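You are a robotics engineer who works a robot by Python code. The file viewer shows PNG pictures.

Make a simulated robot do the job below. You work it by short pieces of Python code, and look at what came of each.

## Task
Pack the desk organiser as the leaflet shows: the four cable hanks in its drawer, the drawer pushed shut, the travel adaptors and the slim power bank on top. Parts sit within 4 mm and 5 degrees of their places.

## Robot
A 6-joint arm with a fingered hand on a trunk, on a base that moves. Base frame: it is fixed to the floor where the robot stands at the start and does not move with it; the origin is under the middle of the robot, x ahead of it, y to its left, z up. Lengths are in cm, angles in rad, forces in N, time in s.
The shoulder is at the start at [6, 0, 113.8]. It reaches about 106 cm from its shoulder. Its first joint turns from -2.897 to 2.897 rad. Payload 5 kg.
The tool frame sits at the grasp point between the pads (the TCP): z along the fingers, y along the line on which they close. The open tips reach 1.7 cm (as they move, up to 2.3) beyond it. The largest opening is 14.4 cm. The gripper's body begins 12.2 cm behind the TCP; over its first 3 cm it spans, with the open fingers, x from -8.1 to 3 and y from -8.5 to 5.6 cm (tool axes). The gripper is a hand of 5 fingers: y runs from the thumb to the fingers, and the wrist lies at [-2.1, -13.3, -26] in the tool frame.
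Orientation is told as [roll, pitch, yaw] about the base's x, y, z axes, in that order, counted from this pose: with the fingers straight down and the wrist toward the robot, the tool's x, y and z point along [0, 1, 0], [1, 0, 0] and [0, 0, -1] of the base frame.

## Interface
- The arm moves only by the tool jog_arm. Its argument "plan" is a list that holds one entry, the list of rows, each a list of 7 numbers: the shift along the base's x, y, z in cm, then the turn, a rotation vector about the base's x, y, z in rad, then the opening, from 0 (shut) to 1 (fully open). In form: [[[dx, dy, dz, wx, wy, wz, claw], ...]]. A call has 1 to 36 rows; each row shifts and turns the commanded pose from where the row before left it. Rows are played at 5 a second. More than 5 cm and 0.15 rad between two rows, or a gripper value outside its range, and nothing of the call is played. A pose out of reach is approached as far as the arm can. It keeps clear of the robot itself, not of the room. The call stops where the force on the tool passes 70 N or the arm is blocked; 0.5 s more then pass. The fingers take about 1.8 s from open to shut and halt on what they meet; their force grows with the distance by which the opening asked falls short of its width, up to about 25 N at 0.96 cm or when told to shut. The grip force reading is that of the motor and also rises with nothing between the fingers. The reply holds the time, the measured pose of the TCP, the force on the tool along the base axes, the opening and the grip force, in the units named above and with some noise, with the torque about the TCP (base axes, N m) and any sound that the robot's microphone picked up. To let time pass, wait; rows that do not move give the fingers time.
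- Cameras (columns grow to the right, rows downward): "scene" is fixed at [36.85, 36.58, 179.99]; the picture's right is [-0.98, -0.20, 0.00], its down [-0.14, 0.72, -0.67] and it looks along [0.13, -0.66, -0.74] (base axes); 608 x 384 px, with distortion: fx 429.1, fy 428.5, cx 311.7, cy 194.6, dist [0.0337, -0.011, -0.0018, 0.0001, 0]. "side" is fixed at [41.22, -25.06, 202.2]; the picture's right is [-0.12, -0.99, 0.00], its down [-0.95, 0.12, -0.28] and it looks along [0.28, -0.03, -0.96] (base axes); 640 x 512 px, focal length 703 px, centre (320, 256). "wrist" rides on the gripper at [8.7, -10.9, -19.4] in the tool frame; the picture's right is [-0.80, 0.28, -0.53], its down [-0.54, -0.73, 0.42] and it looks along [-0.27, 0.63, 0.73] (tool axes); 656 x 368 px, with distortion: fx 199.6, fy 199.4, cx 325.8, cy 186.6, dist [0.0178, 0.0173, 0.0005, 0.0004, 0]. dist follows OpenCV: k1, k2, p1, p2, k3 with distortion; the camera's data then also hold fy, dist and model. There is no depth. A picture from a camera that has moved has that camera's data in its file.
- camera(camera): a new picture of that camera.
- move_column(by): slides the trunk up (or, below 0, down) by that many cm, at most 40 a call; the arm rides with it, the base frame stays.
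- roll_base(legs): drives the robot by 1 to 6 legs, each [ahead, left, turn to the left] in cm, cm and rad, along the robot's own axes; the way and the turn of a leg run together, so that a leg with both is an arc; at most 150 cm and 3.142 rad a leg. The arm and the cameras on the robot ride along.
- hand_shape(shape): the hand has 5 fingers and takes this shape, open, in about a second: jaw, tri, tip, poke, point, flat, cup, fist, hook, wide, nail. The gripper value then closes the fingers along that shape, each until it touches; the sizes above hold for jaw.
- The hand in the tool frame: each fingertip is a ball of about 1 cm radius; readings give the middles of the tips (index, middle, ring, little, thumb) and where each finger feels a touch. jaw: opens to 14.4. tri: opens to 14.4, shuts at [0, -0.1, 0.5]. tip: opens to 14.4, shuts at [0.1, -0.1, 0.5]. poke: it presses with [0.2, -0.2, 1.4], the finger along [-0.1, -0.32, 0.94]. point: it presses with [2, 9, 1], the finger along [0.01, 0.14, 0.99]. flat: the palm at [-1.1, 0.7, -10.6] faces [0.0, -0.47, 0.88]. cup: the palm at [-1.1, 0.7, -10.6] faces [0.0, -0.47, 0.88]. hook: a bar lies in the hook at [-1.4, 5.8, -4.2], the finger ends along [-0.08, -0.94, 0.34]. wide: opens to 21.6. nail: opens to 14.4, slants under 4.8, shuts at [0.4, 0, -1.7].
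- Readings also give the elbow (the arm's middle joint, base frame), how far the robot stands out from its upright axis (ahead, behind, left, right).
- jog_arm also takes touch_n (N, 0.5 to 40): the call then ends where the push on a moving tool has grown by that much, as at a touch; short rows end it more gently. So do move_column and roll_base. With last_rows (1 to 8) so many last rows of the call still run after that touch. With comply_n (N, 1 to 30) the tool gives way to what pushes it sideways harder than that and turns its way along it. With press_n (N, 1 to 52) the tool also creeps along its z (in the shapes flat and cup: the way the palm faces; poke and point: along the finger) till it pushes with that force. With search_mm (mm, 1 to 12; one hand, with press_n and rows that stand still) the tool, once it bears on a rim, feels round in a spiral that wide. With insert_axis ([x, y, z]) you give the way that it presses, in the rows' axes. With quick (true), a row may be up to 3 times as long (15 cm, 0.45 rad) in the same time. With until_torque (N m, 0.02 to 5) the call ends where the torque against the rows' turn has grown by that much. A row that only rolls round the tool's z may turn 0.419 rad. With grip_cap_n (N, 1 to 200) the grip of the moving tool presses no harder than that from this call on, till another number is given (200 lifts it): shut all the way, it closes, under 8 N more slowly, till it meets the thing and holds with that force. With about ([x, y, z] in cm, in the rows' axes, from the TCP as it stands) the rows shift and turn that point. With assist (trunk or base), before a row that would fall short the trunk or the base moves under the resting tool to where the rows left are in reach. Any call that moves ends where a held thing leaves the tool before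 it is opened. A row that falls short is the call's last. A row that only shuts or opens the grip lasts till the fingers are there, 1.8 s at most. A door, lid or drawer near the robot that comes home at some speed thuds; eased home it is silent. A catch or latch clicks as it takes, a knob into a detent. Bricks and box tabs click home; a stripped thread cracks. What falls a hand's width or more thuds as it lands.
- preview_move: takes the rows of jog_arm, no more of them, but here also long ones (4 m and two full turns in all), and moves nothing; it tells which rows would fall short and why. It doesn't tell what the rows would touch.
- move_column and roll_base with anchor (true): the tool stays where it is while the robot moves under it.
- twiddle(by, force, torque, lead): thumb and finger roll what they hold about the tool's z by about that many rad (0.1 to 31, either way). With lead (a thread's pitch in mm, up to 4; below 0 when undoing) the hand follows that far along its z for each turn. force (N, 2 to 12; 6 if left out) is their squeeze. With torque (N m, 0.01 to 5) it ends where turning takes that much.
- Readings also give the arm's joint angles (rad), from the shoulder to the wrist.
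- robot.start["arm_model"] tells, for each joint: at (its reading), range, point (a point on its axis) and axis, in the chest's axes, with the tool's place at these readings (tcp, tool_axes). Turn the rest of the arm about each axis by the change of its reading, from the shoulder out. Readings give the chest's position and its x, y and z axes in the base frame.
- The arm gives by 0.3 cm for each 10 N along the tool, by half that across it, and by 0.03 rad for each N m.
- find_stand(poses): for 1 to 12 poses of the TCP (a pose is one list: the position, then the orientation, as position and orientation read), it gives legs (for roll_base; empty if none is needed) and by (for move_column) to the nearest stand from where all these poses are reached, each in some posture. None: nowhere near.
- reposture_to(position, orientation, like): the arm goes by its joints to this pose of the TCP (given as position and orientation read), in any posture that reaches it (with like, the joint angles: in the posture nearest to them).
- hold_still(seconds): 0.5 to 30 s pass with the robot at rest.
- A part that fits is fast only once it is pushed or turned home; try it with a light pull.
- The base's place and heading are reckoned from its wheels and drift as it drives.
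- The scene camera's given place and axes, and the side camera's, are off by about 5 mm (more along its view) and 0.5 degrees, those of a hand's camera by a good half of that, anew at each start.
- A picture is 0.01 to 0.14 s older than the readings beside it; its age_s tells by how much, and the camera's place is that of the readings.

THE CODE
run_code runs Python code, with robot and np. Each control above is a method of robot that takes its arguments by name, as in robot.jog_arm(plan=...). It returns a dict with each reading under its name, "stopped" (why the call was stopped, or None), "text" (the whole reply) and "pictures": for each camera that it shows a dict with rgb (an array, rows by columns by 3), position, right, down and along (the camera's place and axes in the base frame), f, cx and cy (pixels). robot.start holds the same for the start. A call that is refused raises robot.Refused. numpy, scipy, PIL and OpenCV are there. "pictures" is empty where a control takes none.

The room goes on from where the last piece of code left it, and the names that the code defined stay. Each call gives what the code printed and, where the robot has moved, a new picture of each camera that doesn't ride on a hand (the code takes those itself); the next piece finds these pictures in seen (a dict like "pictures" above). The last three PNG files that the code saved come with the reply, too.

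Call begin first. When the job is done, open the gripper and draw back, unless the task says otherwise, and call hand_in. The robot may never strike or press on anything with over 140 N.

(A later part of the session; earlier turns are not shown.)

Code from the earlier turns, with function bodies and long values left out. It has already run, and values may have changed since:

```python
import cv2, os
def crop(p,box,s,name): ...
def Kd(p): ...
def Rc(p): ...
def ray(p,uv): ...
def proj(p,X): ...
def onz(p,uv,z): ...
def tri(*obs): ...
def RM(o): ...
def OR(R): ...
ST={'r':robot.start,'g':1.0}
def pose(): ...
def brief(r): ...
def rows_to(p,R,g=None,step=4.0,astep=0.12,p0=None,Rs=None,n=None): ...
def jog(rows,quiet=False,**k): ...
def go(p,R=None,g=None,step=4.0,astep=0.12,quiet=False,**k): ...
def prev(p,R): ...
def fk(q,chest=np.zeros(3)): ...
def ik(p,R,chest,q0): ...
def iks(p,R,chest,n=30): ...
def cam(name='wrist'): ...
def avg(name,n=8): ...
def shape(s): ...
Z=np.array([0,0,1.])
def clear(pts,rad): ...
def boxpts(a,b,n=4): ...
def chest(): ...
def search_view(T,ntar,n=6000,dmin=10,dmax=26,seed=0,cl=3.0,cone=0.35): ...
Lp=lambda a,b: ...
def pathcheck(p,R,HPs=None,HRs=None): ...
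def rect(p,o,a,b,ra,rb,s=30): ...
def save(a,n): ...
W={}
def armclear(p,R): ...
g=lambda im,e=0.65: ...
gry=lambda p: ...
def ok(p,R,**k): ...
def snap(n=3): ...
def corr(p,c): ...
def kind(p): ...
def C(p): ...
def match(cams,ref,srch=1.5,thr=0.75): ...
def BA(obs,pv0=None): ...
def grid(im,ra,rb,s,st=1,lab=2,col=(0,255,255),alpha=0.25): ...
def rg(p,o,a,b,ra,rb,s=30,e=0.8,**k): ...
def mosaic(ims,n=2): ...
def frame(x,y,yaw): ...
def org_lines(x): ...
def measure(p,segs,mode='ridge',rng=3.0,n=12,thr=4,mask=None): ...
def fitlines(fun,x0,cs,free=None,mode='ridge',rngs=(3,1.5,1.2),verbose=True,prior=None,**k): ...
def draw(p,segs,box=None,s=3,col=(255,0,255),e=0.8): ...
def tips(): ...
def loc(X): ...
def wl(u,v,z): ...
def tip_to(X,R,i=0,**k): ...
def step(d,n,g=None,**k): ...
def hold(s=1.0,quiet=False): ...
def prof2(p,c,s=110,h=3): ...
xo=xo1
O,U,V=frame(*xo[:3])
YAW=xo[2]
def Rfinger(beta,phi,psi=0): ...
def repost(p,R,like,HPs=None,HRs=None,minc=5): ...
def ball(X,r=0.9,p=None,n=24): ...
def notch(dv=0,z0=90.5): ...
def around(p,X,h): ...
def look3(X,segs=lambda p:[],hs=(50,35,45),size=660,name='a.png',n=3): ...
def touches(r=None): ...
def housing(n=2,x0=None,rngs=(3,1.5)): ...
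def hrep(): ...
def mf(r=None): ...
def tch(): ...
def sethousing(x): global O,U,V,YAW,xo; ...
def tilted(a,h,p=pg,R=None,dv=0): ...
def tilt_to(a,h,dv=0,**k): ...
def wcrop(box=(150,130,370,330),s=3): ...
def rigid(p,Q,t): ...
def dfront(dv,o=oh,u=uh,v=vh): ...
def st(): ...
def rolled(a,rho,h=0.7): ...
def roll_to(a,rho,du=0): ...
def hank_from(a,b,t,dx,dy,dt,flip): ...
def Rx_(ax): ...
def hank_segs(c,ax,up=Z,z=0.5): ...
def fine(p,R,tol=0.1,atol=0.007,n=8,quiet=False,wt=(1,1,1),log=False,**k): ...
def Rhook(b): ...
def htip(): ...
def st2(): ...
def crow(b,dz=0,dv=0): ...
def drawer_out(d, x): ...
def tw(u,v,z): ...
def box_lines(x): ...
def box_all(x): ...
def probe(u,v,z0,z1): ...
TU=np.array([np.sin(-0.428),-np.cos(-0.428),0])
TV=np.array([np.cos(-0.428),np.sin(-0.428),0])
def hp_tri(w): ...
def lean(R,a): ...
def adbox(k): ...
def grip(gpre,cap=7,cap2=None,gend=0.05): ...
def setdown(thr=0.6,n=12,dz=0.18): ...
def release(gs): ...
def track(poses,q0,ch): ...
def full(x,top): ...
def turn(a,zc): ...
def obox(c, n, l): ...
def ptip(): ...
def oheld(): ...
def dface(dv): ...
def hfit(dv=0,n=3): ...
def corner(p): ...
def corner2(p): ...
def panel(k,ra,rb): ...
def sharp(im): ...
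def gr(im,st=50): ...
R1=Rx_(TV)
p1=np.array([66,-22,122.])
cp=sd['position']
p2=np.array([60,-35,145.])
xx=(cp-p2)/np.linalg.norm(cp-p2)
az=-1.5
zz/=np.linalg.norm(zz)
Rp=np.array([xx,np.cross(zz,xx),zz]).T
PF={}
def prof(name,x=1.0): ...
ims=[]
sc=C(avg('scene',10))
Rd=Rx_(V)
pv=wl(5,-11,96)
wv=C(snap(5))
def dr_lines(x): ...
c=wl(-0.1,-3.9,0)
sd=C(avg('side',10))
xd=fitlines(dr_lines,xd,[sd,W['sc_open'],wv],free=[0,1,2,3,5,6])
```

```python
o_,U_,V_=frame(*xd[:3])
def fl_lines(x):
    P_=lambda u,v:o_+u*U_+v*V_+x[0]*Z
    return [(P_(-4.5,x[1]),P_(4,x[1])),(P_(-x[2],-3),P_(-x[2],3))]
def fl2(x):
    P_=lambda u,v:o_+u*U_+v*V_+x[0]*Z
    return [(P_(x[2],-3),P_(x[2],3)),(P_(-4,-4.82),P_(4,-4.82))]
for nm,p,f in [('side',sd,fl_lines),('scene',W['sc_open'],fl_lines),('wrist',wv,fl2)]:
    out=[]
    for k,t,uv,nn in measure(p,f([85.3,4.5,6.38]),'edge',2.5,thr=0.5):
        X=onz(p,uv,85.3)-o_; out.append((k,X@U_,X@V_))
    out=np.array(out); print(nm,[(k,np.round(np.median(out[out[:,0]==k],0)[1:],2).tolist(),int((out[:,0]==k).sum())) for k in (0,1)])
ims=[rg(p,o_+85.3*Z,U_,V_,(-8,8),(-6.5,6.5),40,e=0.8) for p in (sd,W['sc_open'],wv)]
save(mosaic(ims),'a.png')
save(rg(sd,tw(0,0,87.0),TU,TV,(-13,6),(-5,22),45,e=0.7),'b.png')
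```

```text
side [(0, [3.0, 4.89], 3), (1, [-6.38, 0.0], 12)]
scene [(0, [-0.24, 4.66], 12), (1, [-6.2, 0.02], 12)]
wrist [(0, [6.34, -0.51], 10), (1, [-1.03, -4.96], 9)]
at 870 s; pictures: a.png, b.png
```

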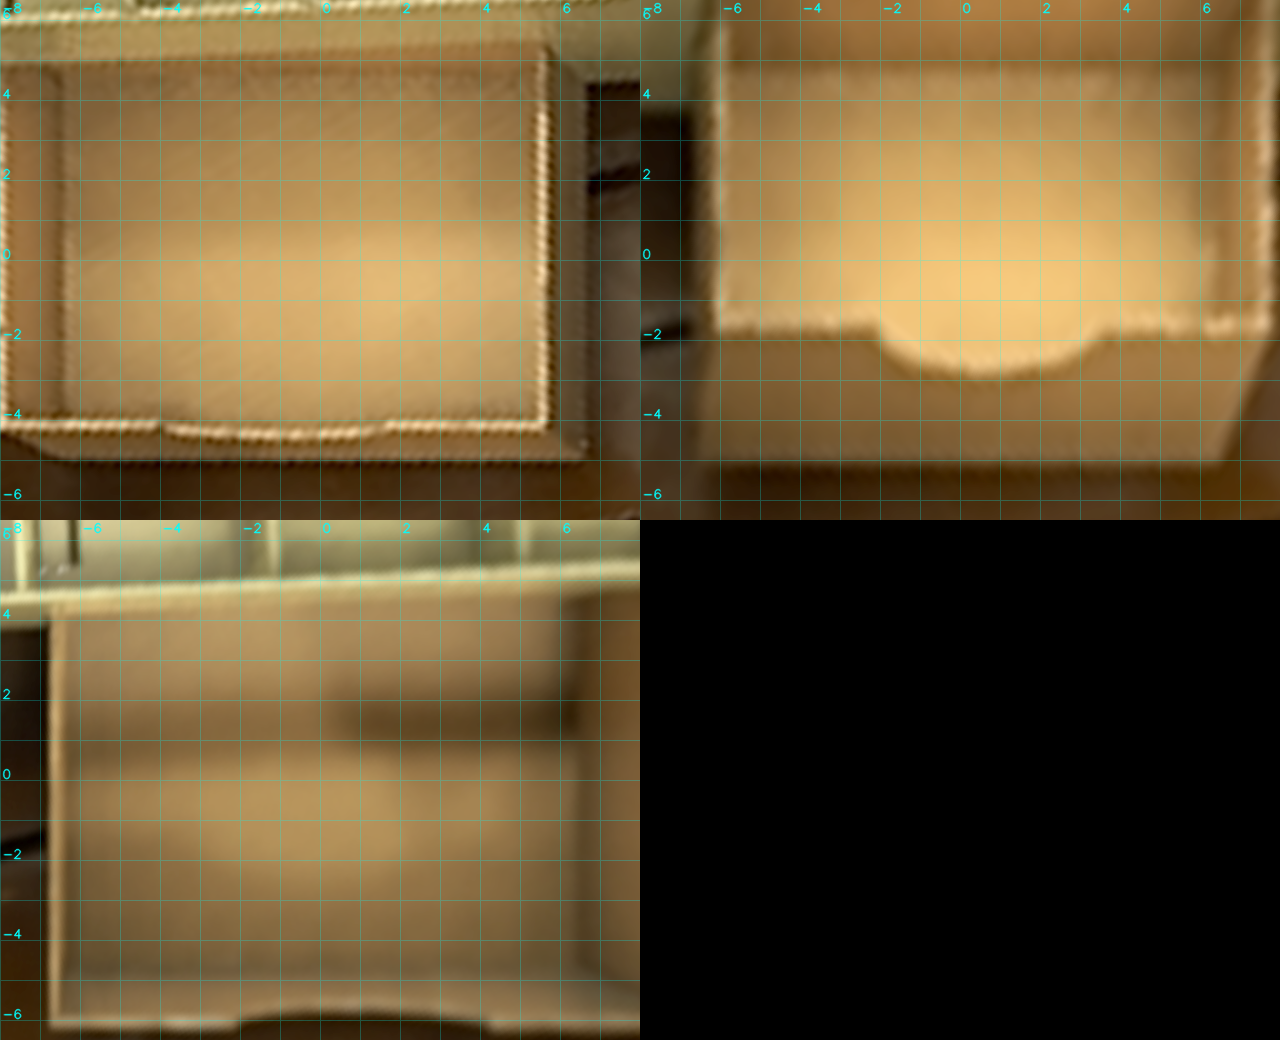

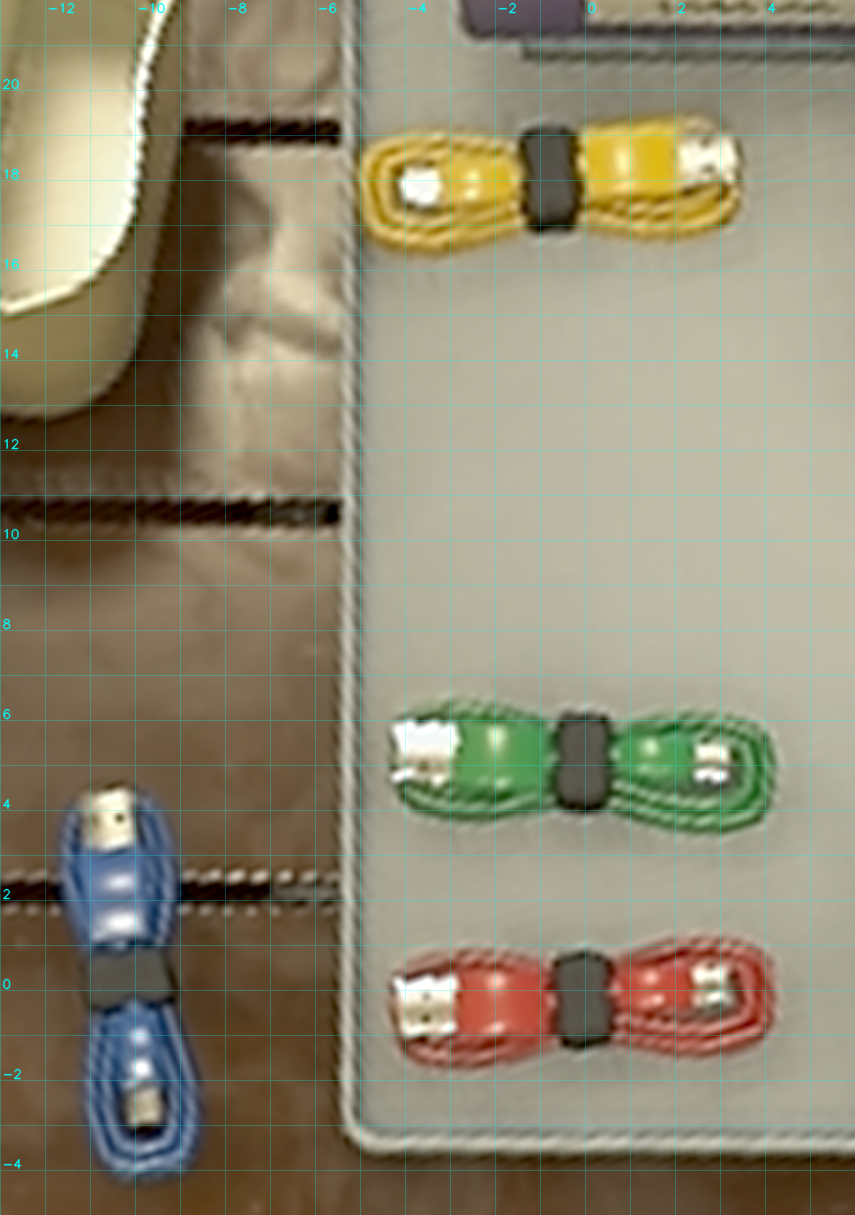

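```python
def dfit(ps=None,n=4,free=(0,1,2),dv=0):
    global xd,DO,DU,DV
    ps=ps or [C(avg('side',n))]; x0=np.array(xd).copy(); x0[:2]+=dv*V[:2]
    xd=fitlines(dr_lines,x0,ps,free=list(free),rngs=(3,2,1.5),verbose=False); DO,DU,DV=frame(*xd[:3]); l=loc([xd[0],xd[1],0])
    return 'drawer u %.2f front v %.2f yaw %.3f'%(l[0],l[1]-5.0,xd[2]-YAW)
def dw(u,v,z): return DO+u*DU+v*DV+z*Z
def dloc(X): X=np.array(X); return np.stack([(X-DO)@DU,(X-DO)@DV,X[...,2]],-1)
print(dfit())
Ry=RM([0,0,YAW]); release([0.13])
pw=dw(0,-4.9,88.0)
if ok(pw+Z*12,Ry):
    go(pw+Z*12,Ry,quiet=True); print(ST['r']['joint angles'])
    go(pw+Z*4,Ry,quiet=True); fine(pw+Z*3,Ry,tol=0.15,n=2); go(pw,Ry,step=1,quiet=True); hold(1,True); F0=mf(); print(F0,tch(),dloc(tips()[[0,4]]))
ps=look3(pw,segs=lambda p:dr_lines(xd),hs=(110,50,70),name='b.png')
```

```text
drawer u -0.11 front v -8.85 yaw -0.047
released 1.79 None
[0.131, 0.202, 0.0, 2.091, -0.962, 0.457, 1.107]
fine: err [ 0.04 -0.1   0.05] [-0.001, -0.003, 0.004] it 2
[-0.09  0.01  0.03] None [[-0.02 -3.13 87.31]
 [ 0.24 -7.17 87.5 ]]
at 880 s; pictures: scene, side, b.png
```

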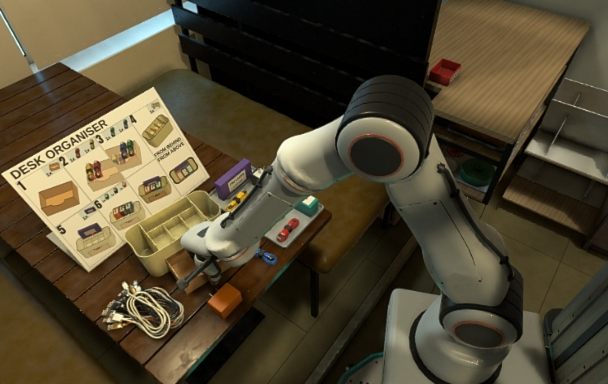

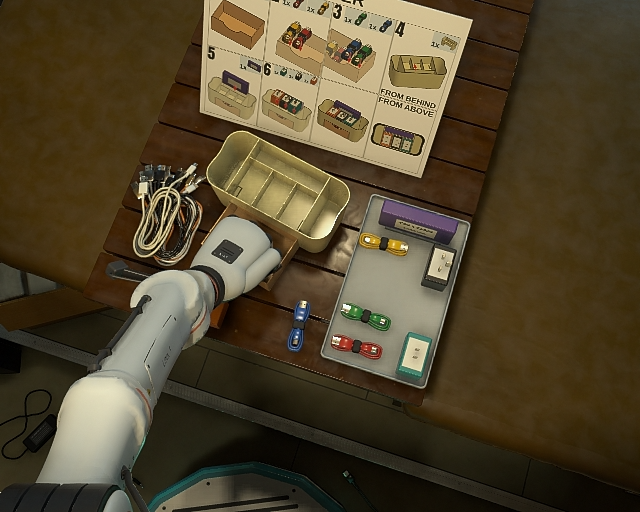

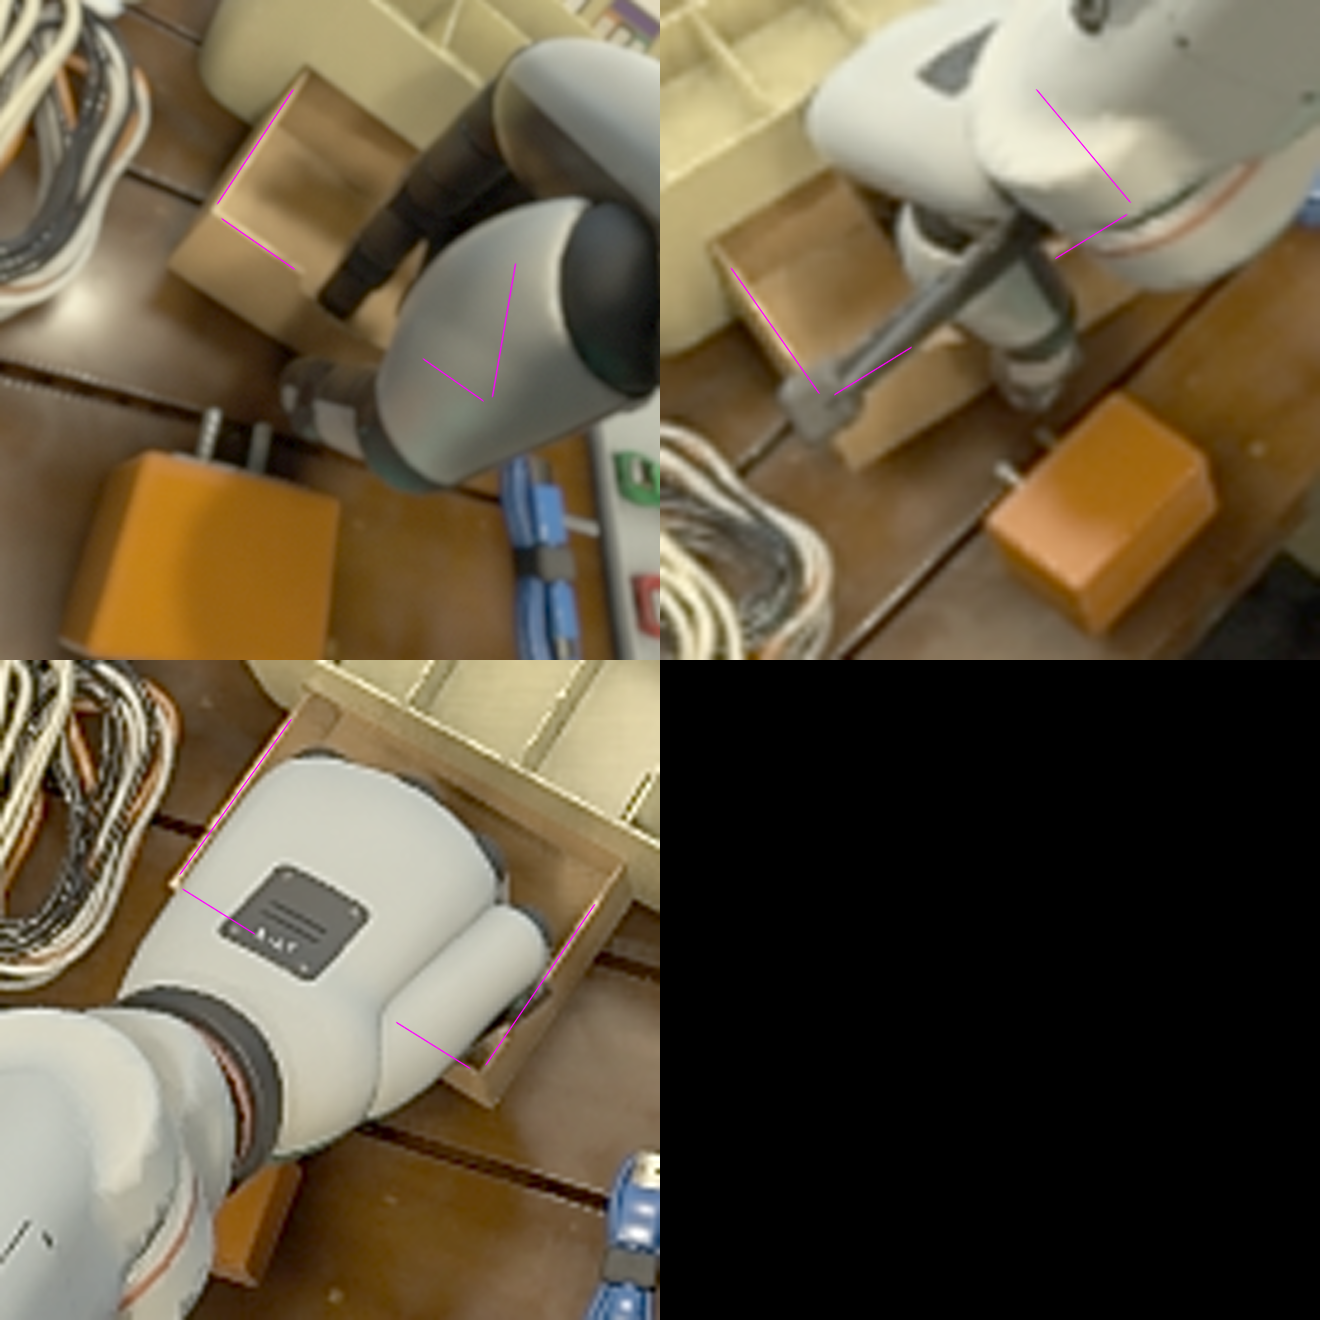

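```python
fine(wl(0,loc(pose()[0])[1]+0.6,88.0),Ry,tol=0.12,n=3)
for i in range(6):
    step(V*0.45,2,quiet=True); hold(0.5,True)
    th=loc(tips()[4]); fv=loc([xd[0],xd[1],0])[1]-5.0; dv=max(0,th[1]+1.2-fv)
    print(hfit(),'|',dfit([C(avg('side',3)),C(avg('wrist',2))],dv=dv),'| thumb',th,mf()-F0)
ps=look3(pw,segs=lambda p:dr_lines(xd),hs=(110,50,70),name='b.png')
```

```text
fine: err [-0.11 -0.04  0.08] [-0.001, -0.003, 0.004] it 3
housing moved du 0.01 dv 0.02 dyaw 0.002 | drawer u -0.15 front v -8.86 yaw -0.053 | thumb [-0.02 -9.82 87.61] [ 0.14 -0.09 -0.44]
housing moved du 0.00 dv -0.00 dyaw 0.000 | drawer u -0.03 front v -8.31 yaw -0.066 | thumb [-0.04 -9.5  87.67] [-0.2  -0.27 -0.01]
housing moved du 0.00 dv 0.01 dyaw 0.000 | drawer u -0.07 front v -8.00 yaw -0.057 | thumb [-0.02 -9.14 87.69] [ 0.34 -0.14 -0.1 ]
housing moved du 0.00 dv -0.00 dyaw -0.000 | drawer u -0.03 front v -7.44 yaw -0.061 | thumb [-0.13 -8.48 87.67] [-0.1  -0.18 -0.34]
housing moved du -0.01 dv -0.01 dyaw -0.000 | drawer u -0.11 front v -6.99 yaw -0.056 | thumb [-0.05 -8.05 87.73] [-0.06 -0.34  0.13]
housing moved du 0.07 dv 0.39 dyaw 0.010 | drawer u 0.02 front v -6.87 yaw -0.078 | thumb [ 0.09 -7.58 87.66] [ 0.32 -0.29 -0.62]
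at 890 s; pictures: scene, side, b.png
```

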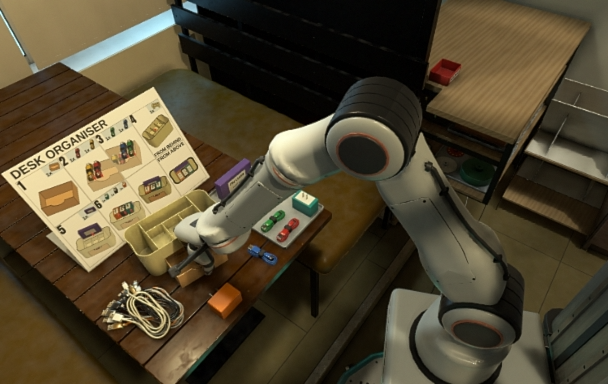

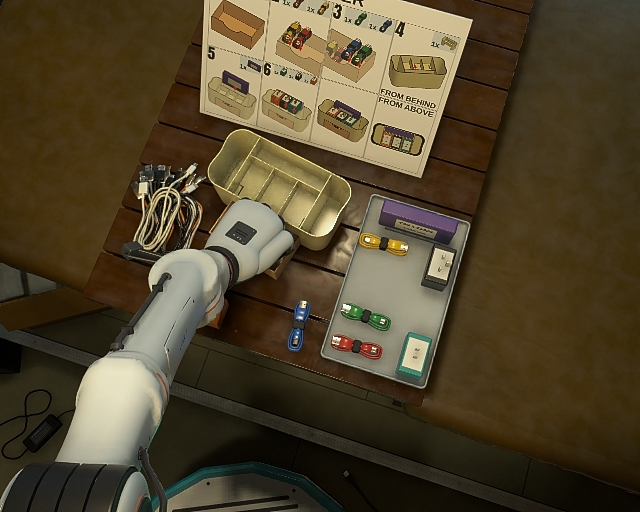

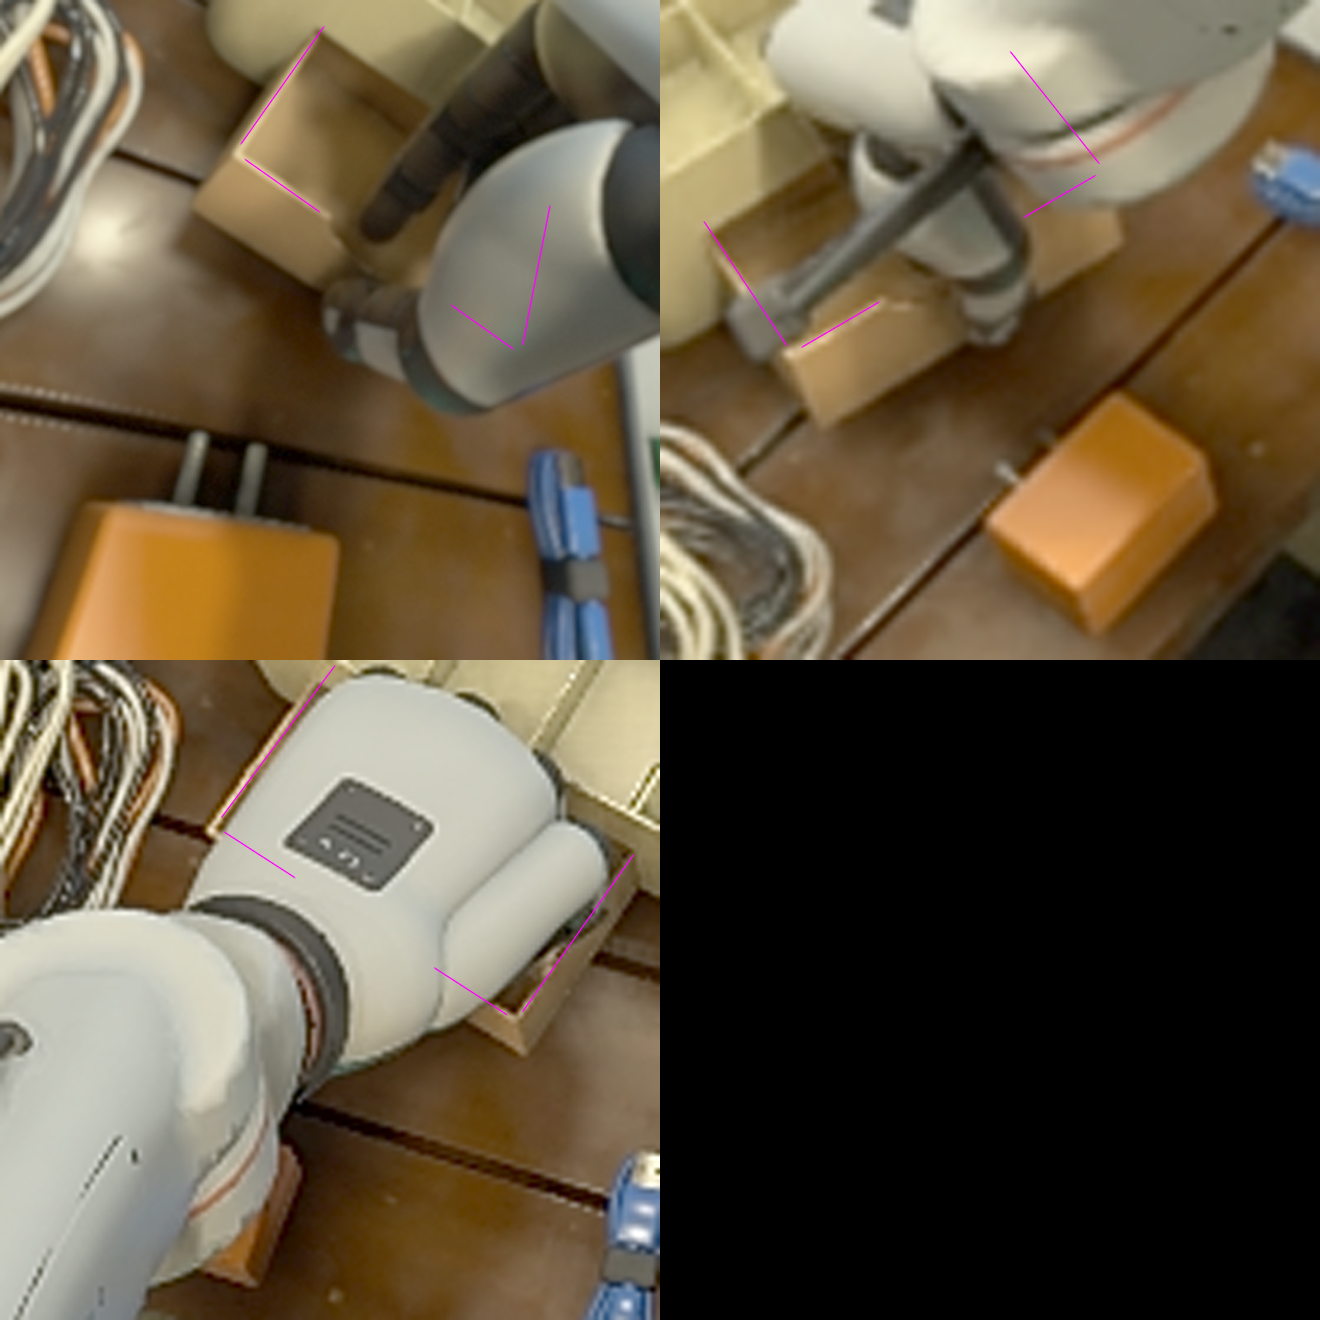

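```python
Ry=RM([0,0,YAW])
p=pose()[0]; step(-V*0.8,2,quiet=True); go(wl(-1.2,loc(pose()[0])[1],87.9),Ry,step=0.5,quiet=True)
for i in range(8):
    step(-V*0.42,2,quiet=True); hold(0.5,True)
    ix=loc(tips()[0]); fv=loc([xd[0],xd[1],0])[1]-5.0; dv=min(0,ix[1]-1.1-fv)
    print(hfit(),'|',dfit([C(avg('side',3))],dv=dv),'| index',ix)
    if ix[1]<-7.85: break
step(V*0.5,1,quiet=True); go(pose()[0]+Z*10,Ry,step=2,quiet=True)
go(tw(-14,-2,104),RM([0,0,-0.43]),quiet=True); hold(0.5,True); print(hfit(n=6),dfit(n=6))
sd=C(avg('side',6)); save(draw(sd,dr_lines(xd)+org_lines(xo),around(sd,wl(0,-1,90),100),4),'a.png')
```

```text
housing moved du 0.00 dv 0.02 dyaw 0.001 | drawer u -0.10 front v -6.78 yaw -0.098 | index [-1.29 -5.21 87.17]
housing moved du -0.00 dv -0.00 dyaw -0.000 | drawer u -0.16 front v -7.01 yaw -0.062 | index [-1.25 -5.68 87.08]
housing moved du -0.00 dv -0.00 dyaw -0.000 | drawer u -0.23 front v -7.50 yaw -0.035 | index [-1.25 -6.12 87.13]
housing moved du 0.00 dv -0.00 dyaw 0.000 | drawer u -0.25 front v -7.83 yaw -0.041 | index [-1.25 -6.41 87.2 ]
housing moved du -0.00 dv 0.00 dyaw -0.000 | drawer u -0.25 front v -8.37 yaw -0.022 | index [-1.21 -6.91 87.08]
housing moved du 0.00 dv -0.00 dyaw 0.000 | drawer u -0.26 front v -8.89 yaw -0.039 | index [-1.24 -7.41 87.17]
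housing moved du 0.00 dv -0.00 dyaw -0.000 | drawer u -0.26 front v -9.33 yaw -0.028 | index [-1.13 -7.75 87.07]
housing moved du -0.00 dv -0.00 dyaw -0.000 | drawer u -0.26 front v -9.78 yaw -0.027 | index [-1.09 -8.18 87.11]
housing moved du -0.00 dv -0.01 dyaw -0.000 drawer u -0.24 front v -9.48 yaw -0.024
at 905 s; pictures: scene, side, a.png
```

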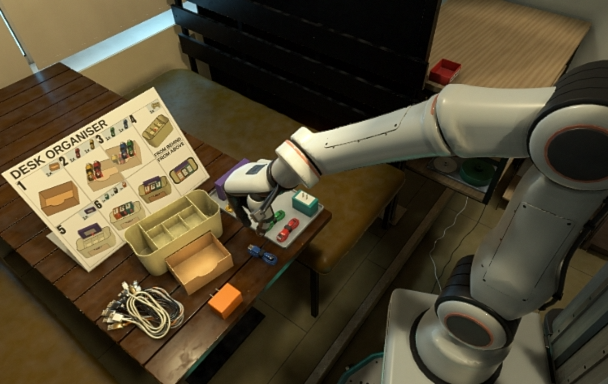

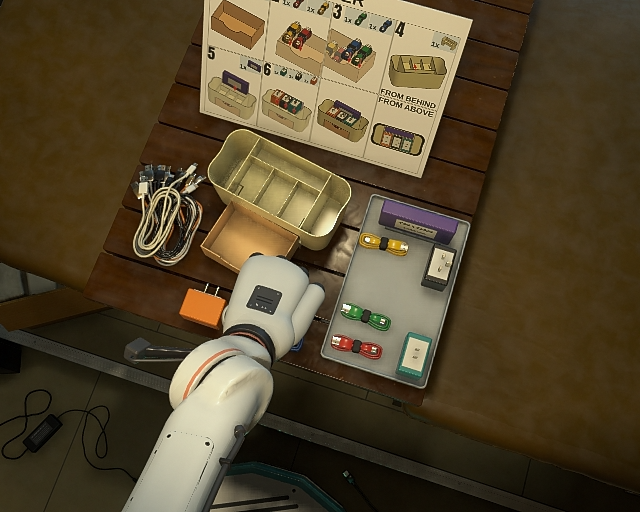

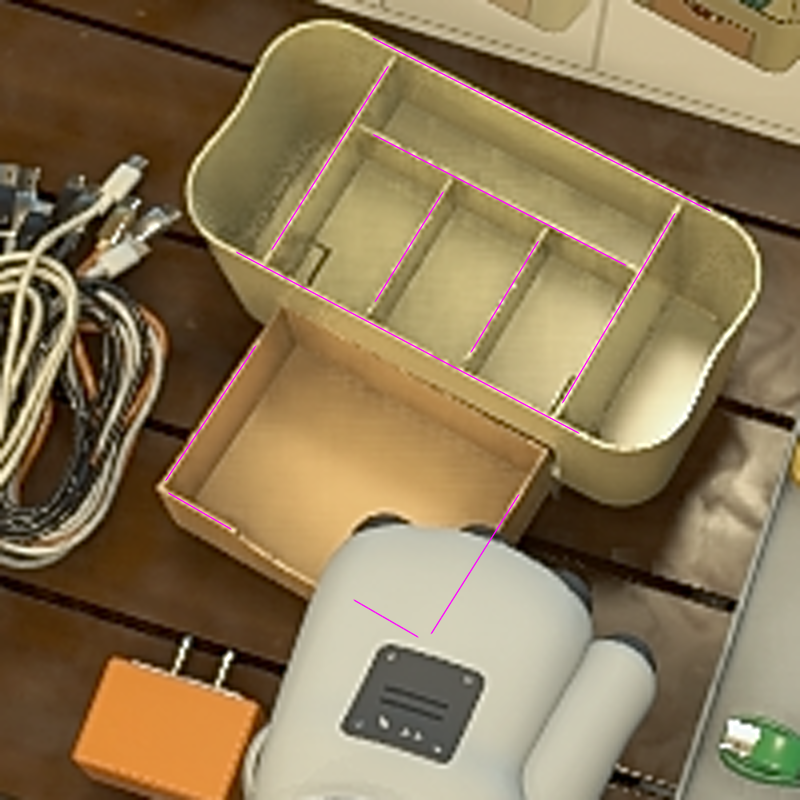

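```python
sc=C(avg('scene',8)); im0=draw(sc,[],around(sc,wl(0,-3,88),40),8,e=0.7)
Ry=RM([0,0,YAW]); pw=dw(0.3,-4.75,88.0)
go(pw+Z*12,Ry,quiet=True); go(pw+Z*3,Ry,quiet=True); fine(pw+Z*3,Ry,tol=0.15,n=2,quiet=True); go(pw,Ry,step=1,quiet=True)
for i in range(8):
    step(V*0.25,1,quiet=True); hold(0.5,True); th=loc(tips()[4]); print(hfit(),th)
    if th[1]>-10.2: break
step(-V*0.6,1,quiet=True); go(pose()[0]+Z*10,Ry,step=2,quiet=True)
go(tw(-4,2,102),RM([0,0,-0.43]),quiet=True); hold(0.5,True); print(hfit(n=6),dfit(n=6,dv=0.3))
sd=C(avg('side',6)); sc=C(avg('scene',8))
save(mosaic([im0,draw(sc,[],around(sc,wl(0,-3,88),40),8,e=0.7),draw(sd,dr_lines(xd),around(sd,wl(0,-3,90),64),5)]),'a.png')
```

```text
housing moved du 0.00 dv 0.02 dyaw 0.001 [ -0.24 -11.17  87.64]
housing moved du 0.00 dv 0.00 dyaw 0.000 [ -0.04 -10.87  87.69]
housing moved du -0.00 dv 0.00 dyaw -0.000 [ -0.11 -10.61  87.62]
housing moved du -0.04 dv 0.04 dyaw -0.004 [ -0.11 -10.37  87.64]
housing moved du -0.01 dv 0.15 dyaw -0.000 [ -0.09 -10.04  87.41]
housing moved du -0.01 dv -0.03 dyaw -0.002 drawer u -0.12 front v -9.25 yaw 0.002
at 918 s; pictures: scene, side, a.png
```

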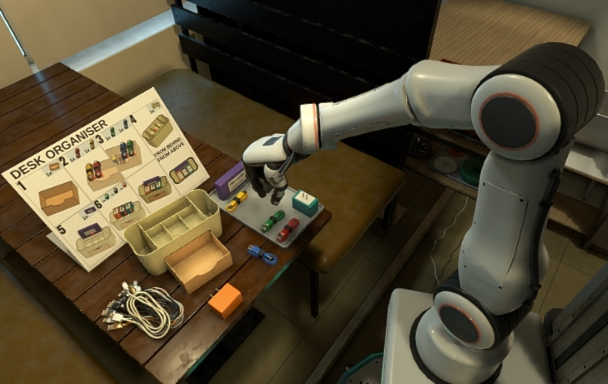

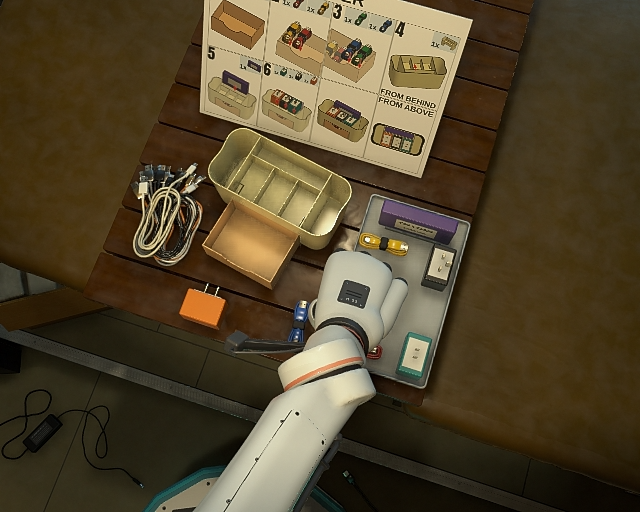

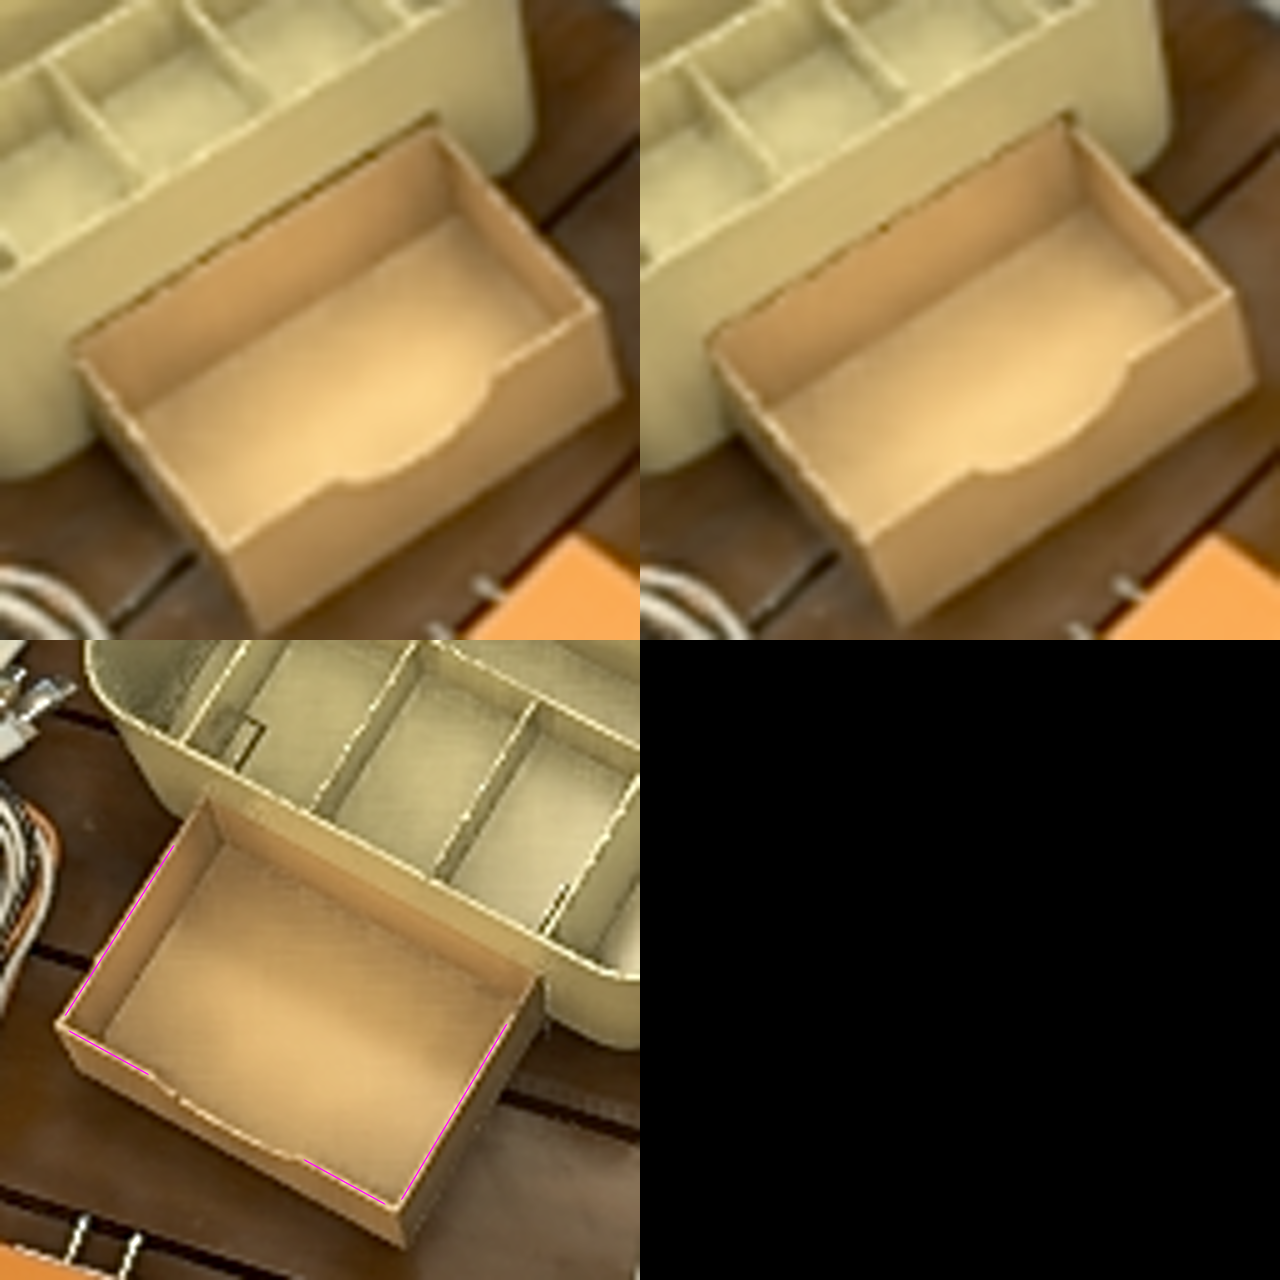

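```python
shape('tri'); Rd=Rx_(DV); pg=dw(0.1,0.1,89.6)
print(ok(pg+Z*12,Rd)); go(pg+Z*12,Rd,quiet=True); go(pg+Z*3,Rd,quiet=True); fine(pg+Z*3,Rd,tol=0.15,n=3)
go(pg,Rd,step=0.8,quiet=True); fine(pg,Rd,tol=0.12,n=3); hold(1,True); print(mf(),tch(),dloc(tips()[[0,1,4]]))
print(hfit())
ps=look3(pg,segs=lambda p:dr_lines(xd),hs=(130,55,75),name='b.png')
```

```text
True
fine: err [-0.03 -0.05 -0.03] [0.002, -0.0, 0.001] it 0
fine: err [ 0.03 -0.02 -0.06] [0.004, -0.002, 0.001] it 1
[ 0.25  0.2  -0.02] None [[ 8.32  1.43 89.08]
 [ 8.3  -1.03 88.92]
 [-8.26  0.28 89.43]]
housing moved du -0.00 dv 0.04 dyaw -0.000
at 937 s; pictures: scene, side, b.png
```

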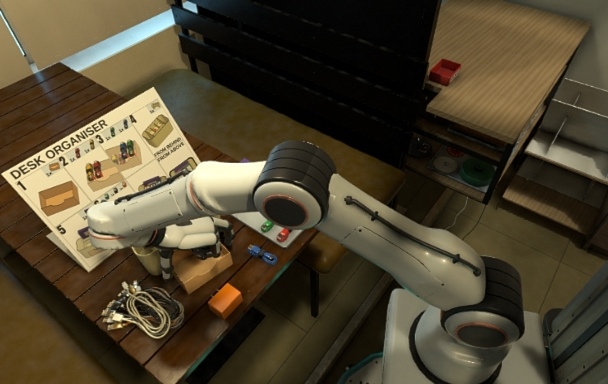

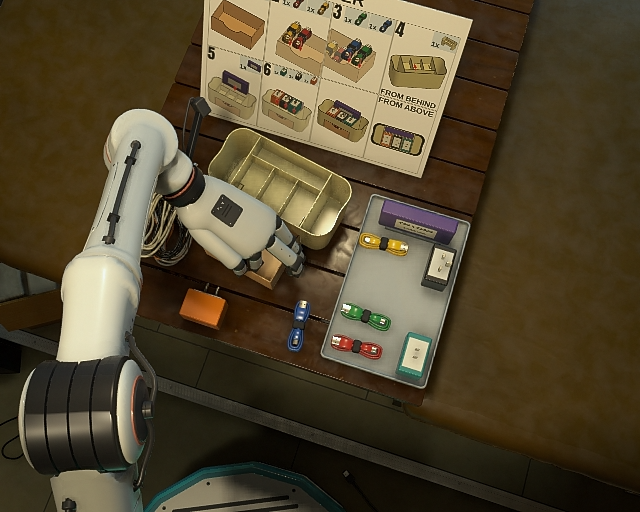

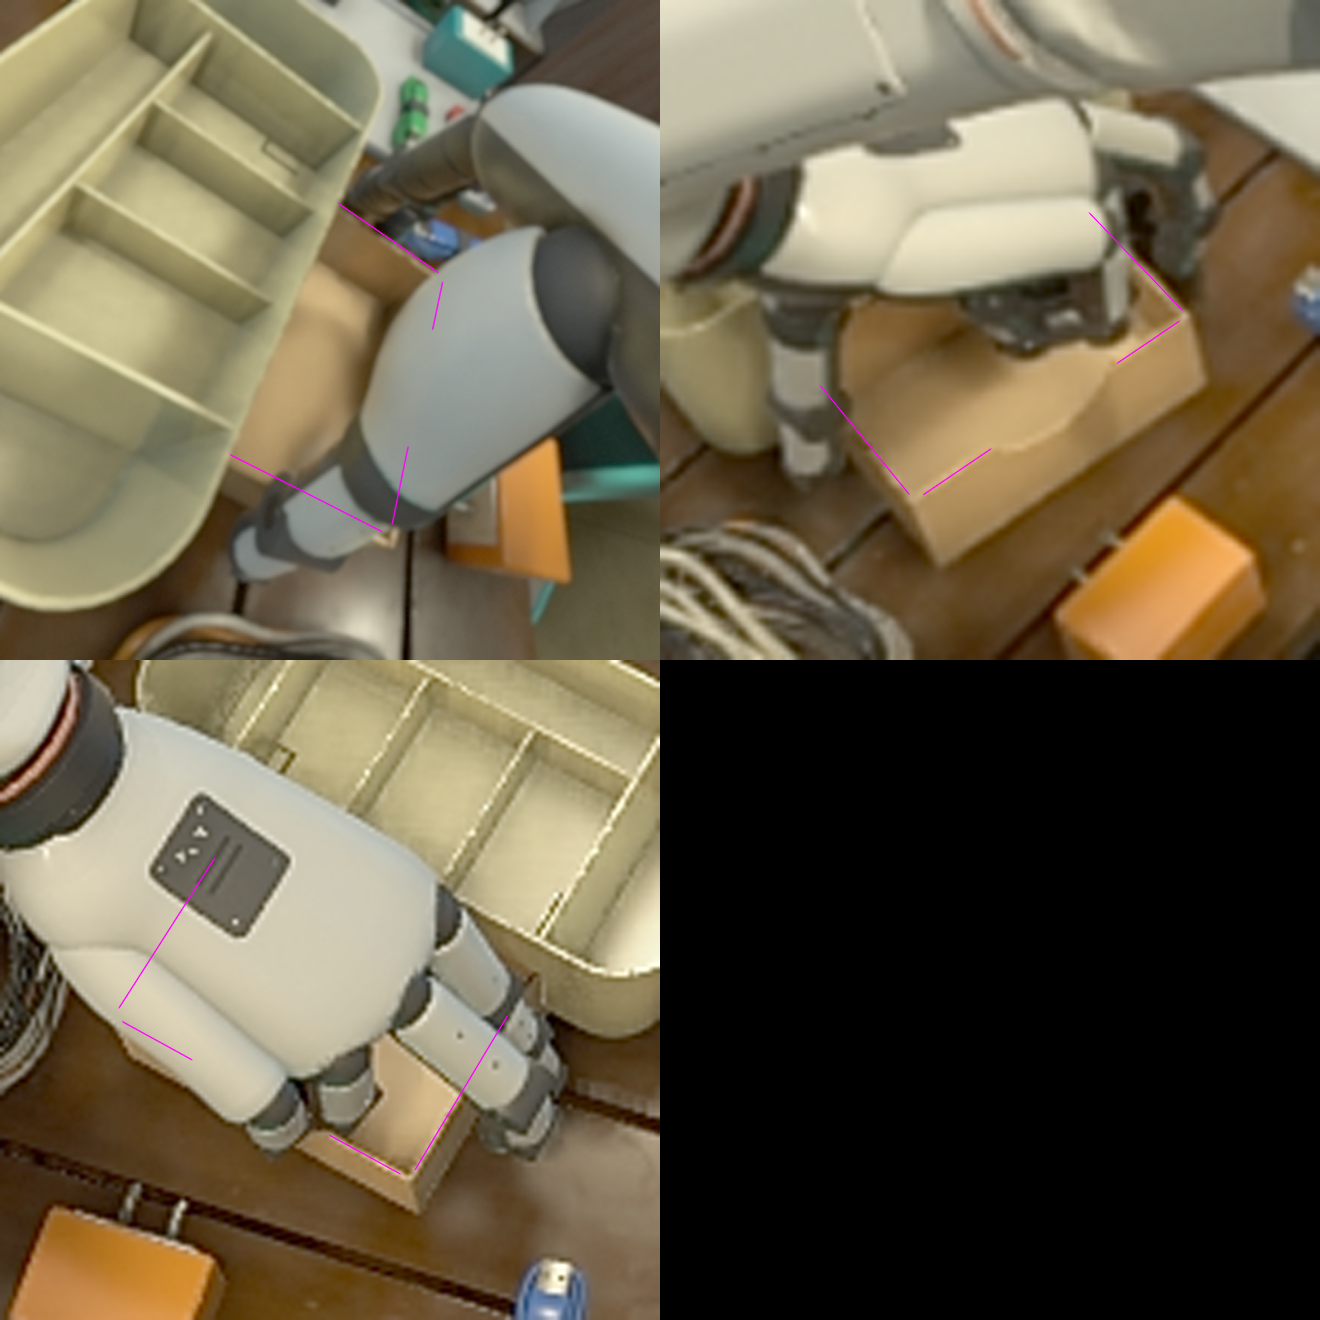

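```python
step(-Z*0.3,1,quiet=True); grip(0.96,5,gend=0.7); pg0,Rg0=pose(); print(dloc(pg0),mf(),hfit(),dfit())
for dz,dv in [(0.2,0),(0.33,0.1),(0.42,0.3),(0.42,0.55)]:
    go(pg0+Z*dz+V*dv,Rg0,quiet=True); hold(0.6,True); d=pose()[0]-pg0; print(round(d@U,2),round(d@V,2),round(d[2],2),mf(),hfit())
ps=look3(pg,segs=lambda p:dr_lines(xd),hs=(130,55,75),name='b.png')
```

```text
grip w 12.98 gf 5.5 touch: [[1.18, 6.63, -0.89], [-1.19, 6.7, 0.58], -, -, [0.0, -6.48, -0.77]]
[ 0.14  0.09 89.3 ] [-0.42  0.46  0.72] housing moved du 0.01 dv 0.02 dyaw 0.001 drawer u -0.10 front v -9.49 yaw 0.036
-0.06 0.06 0.16 [ 0.27 -0.17 -0.51] housing moved du 0.02 dv -0.00 dyaw 0.001
0.05 0.01 0.37 [ 0.13 -0.33 -1.1 ] housing moved du 0.06 dv 0.09 dyaw 0.004
-0.07 0.42 0.34 [ 0.34 -0.14 -0.72] housing moved du 0.05 dv 0.10 dyaw 0.006
0.02 0.56 0.41 [-0.06  0.08 -1.02] housing moved du -0.01 dv 0.16 dyaw 0.001
at 948 s; pictures: scene, side, b.png
```

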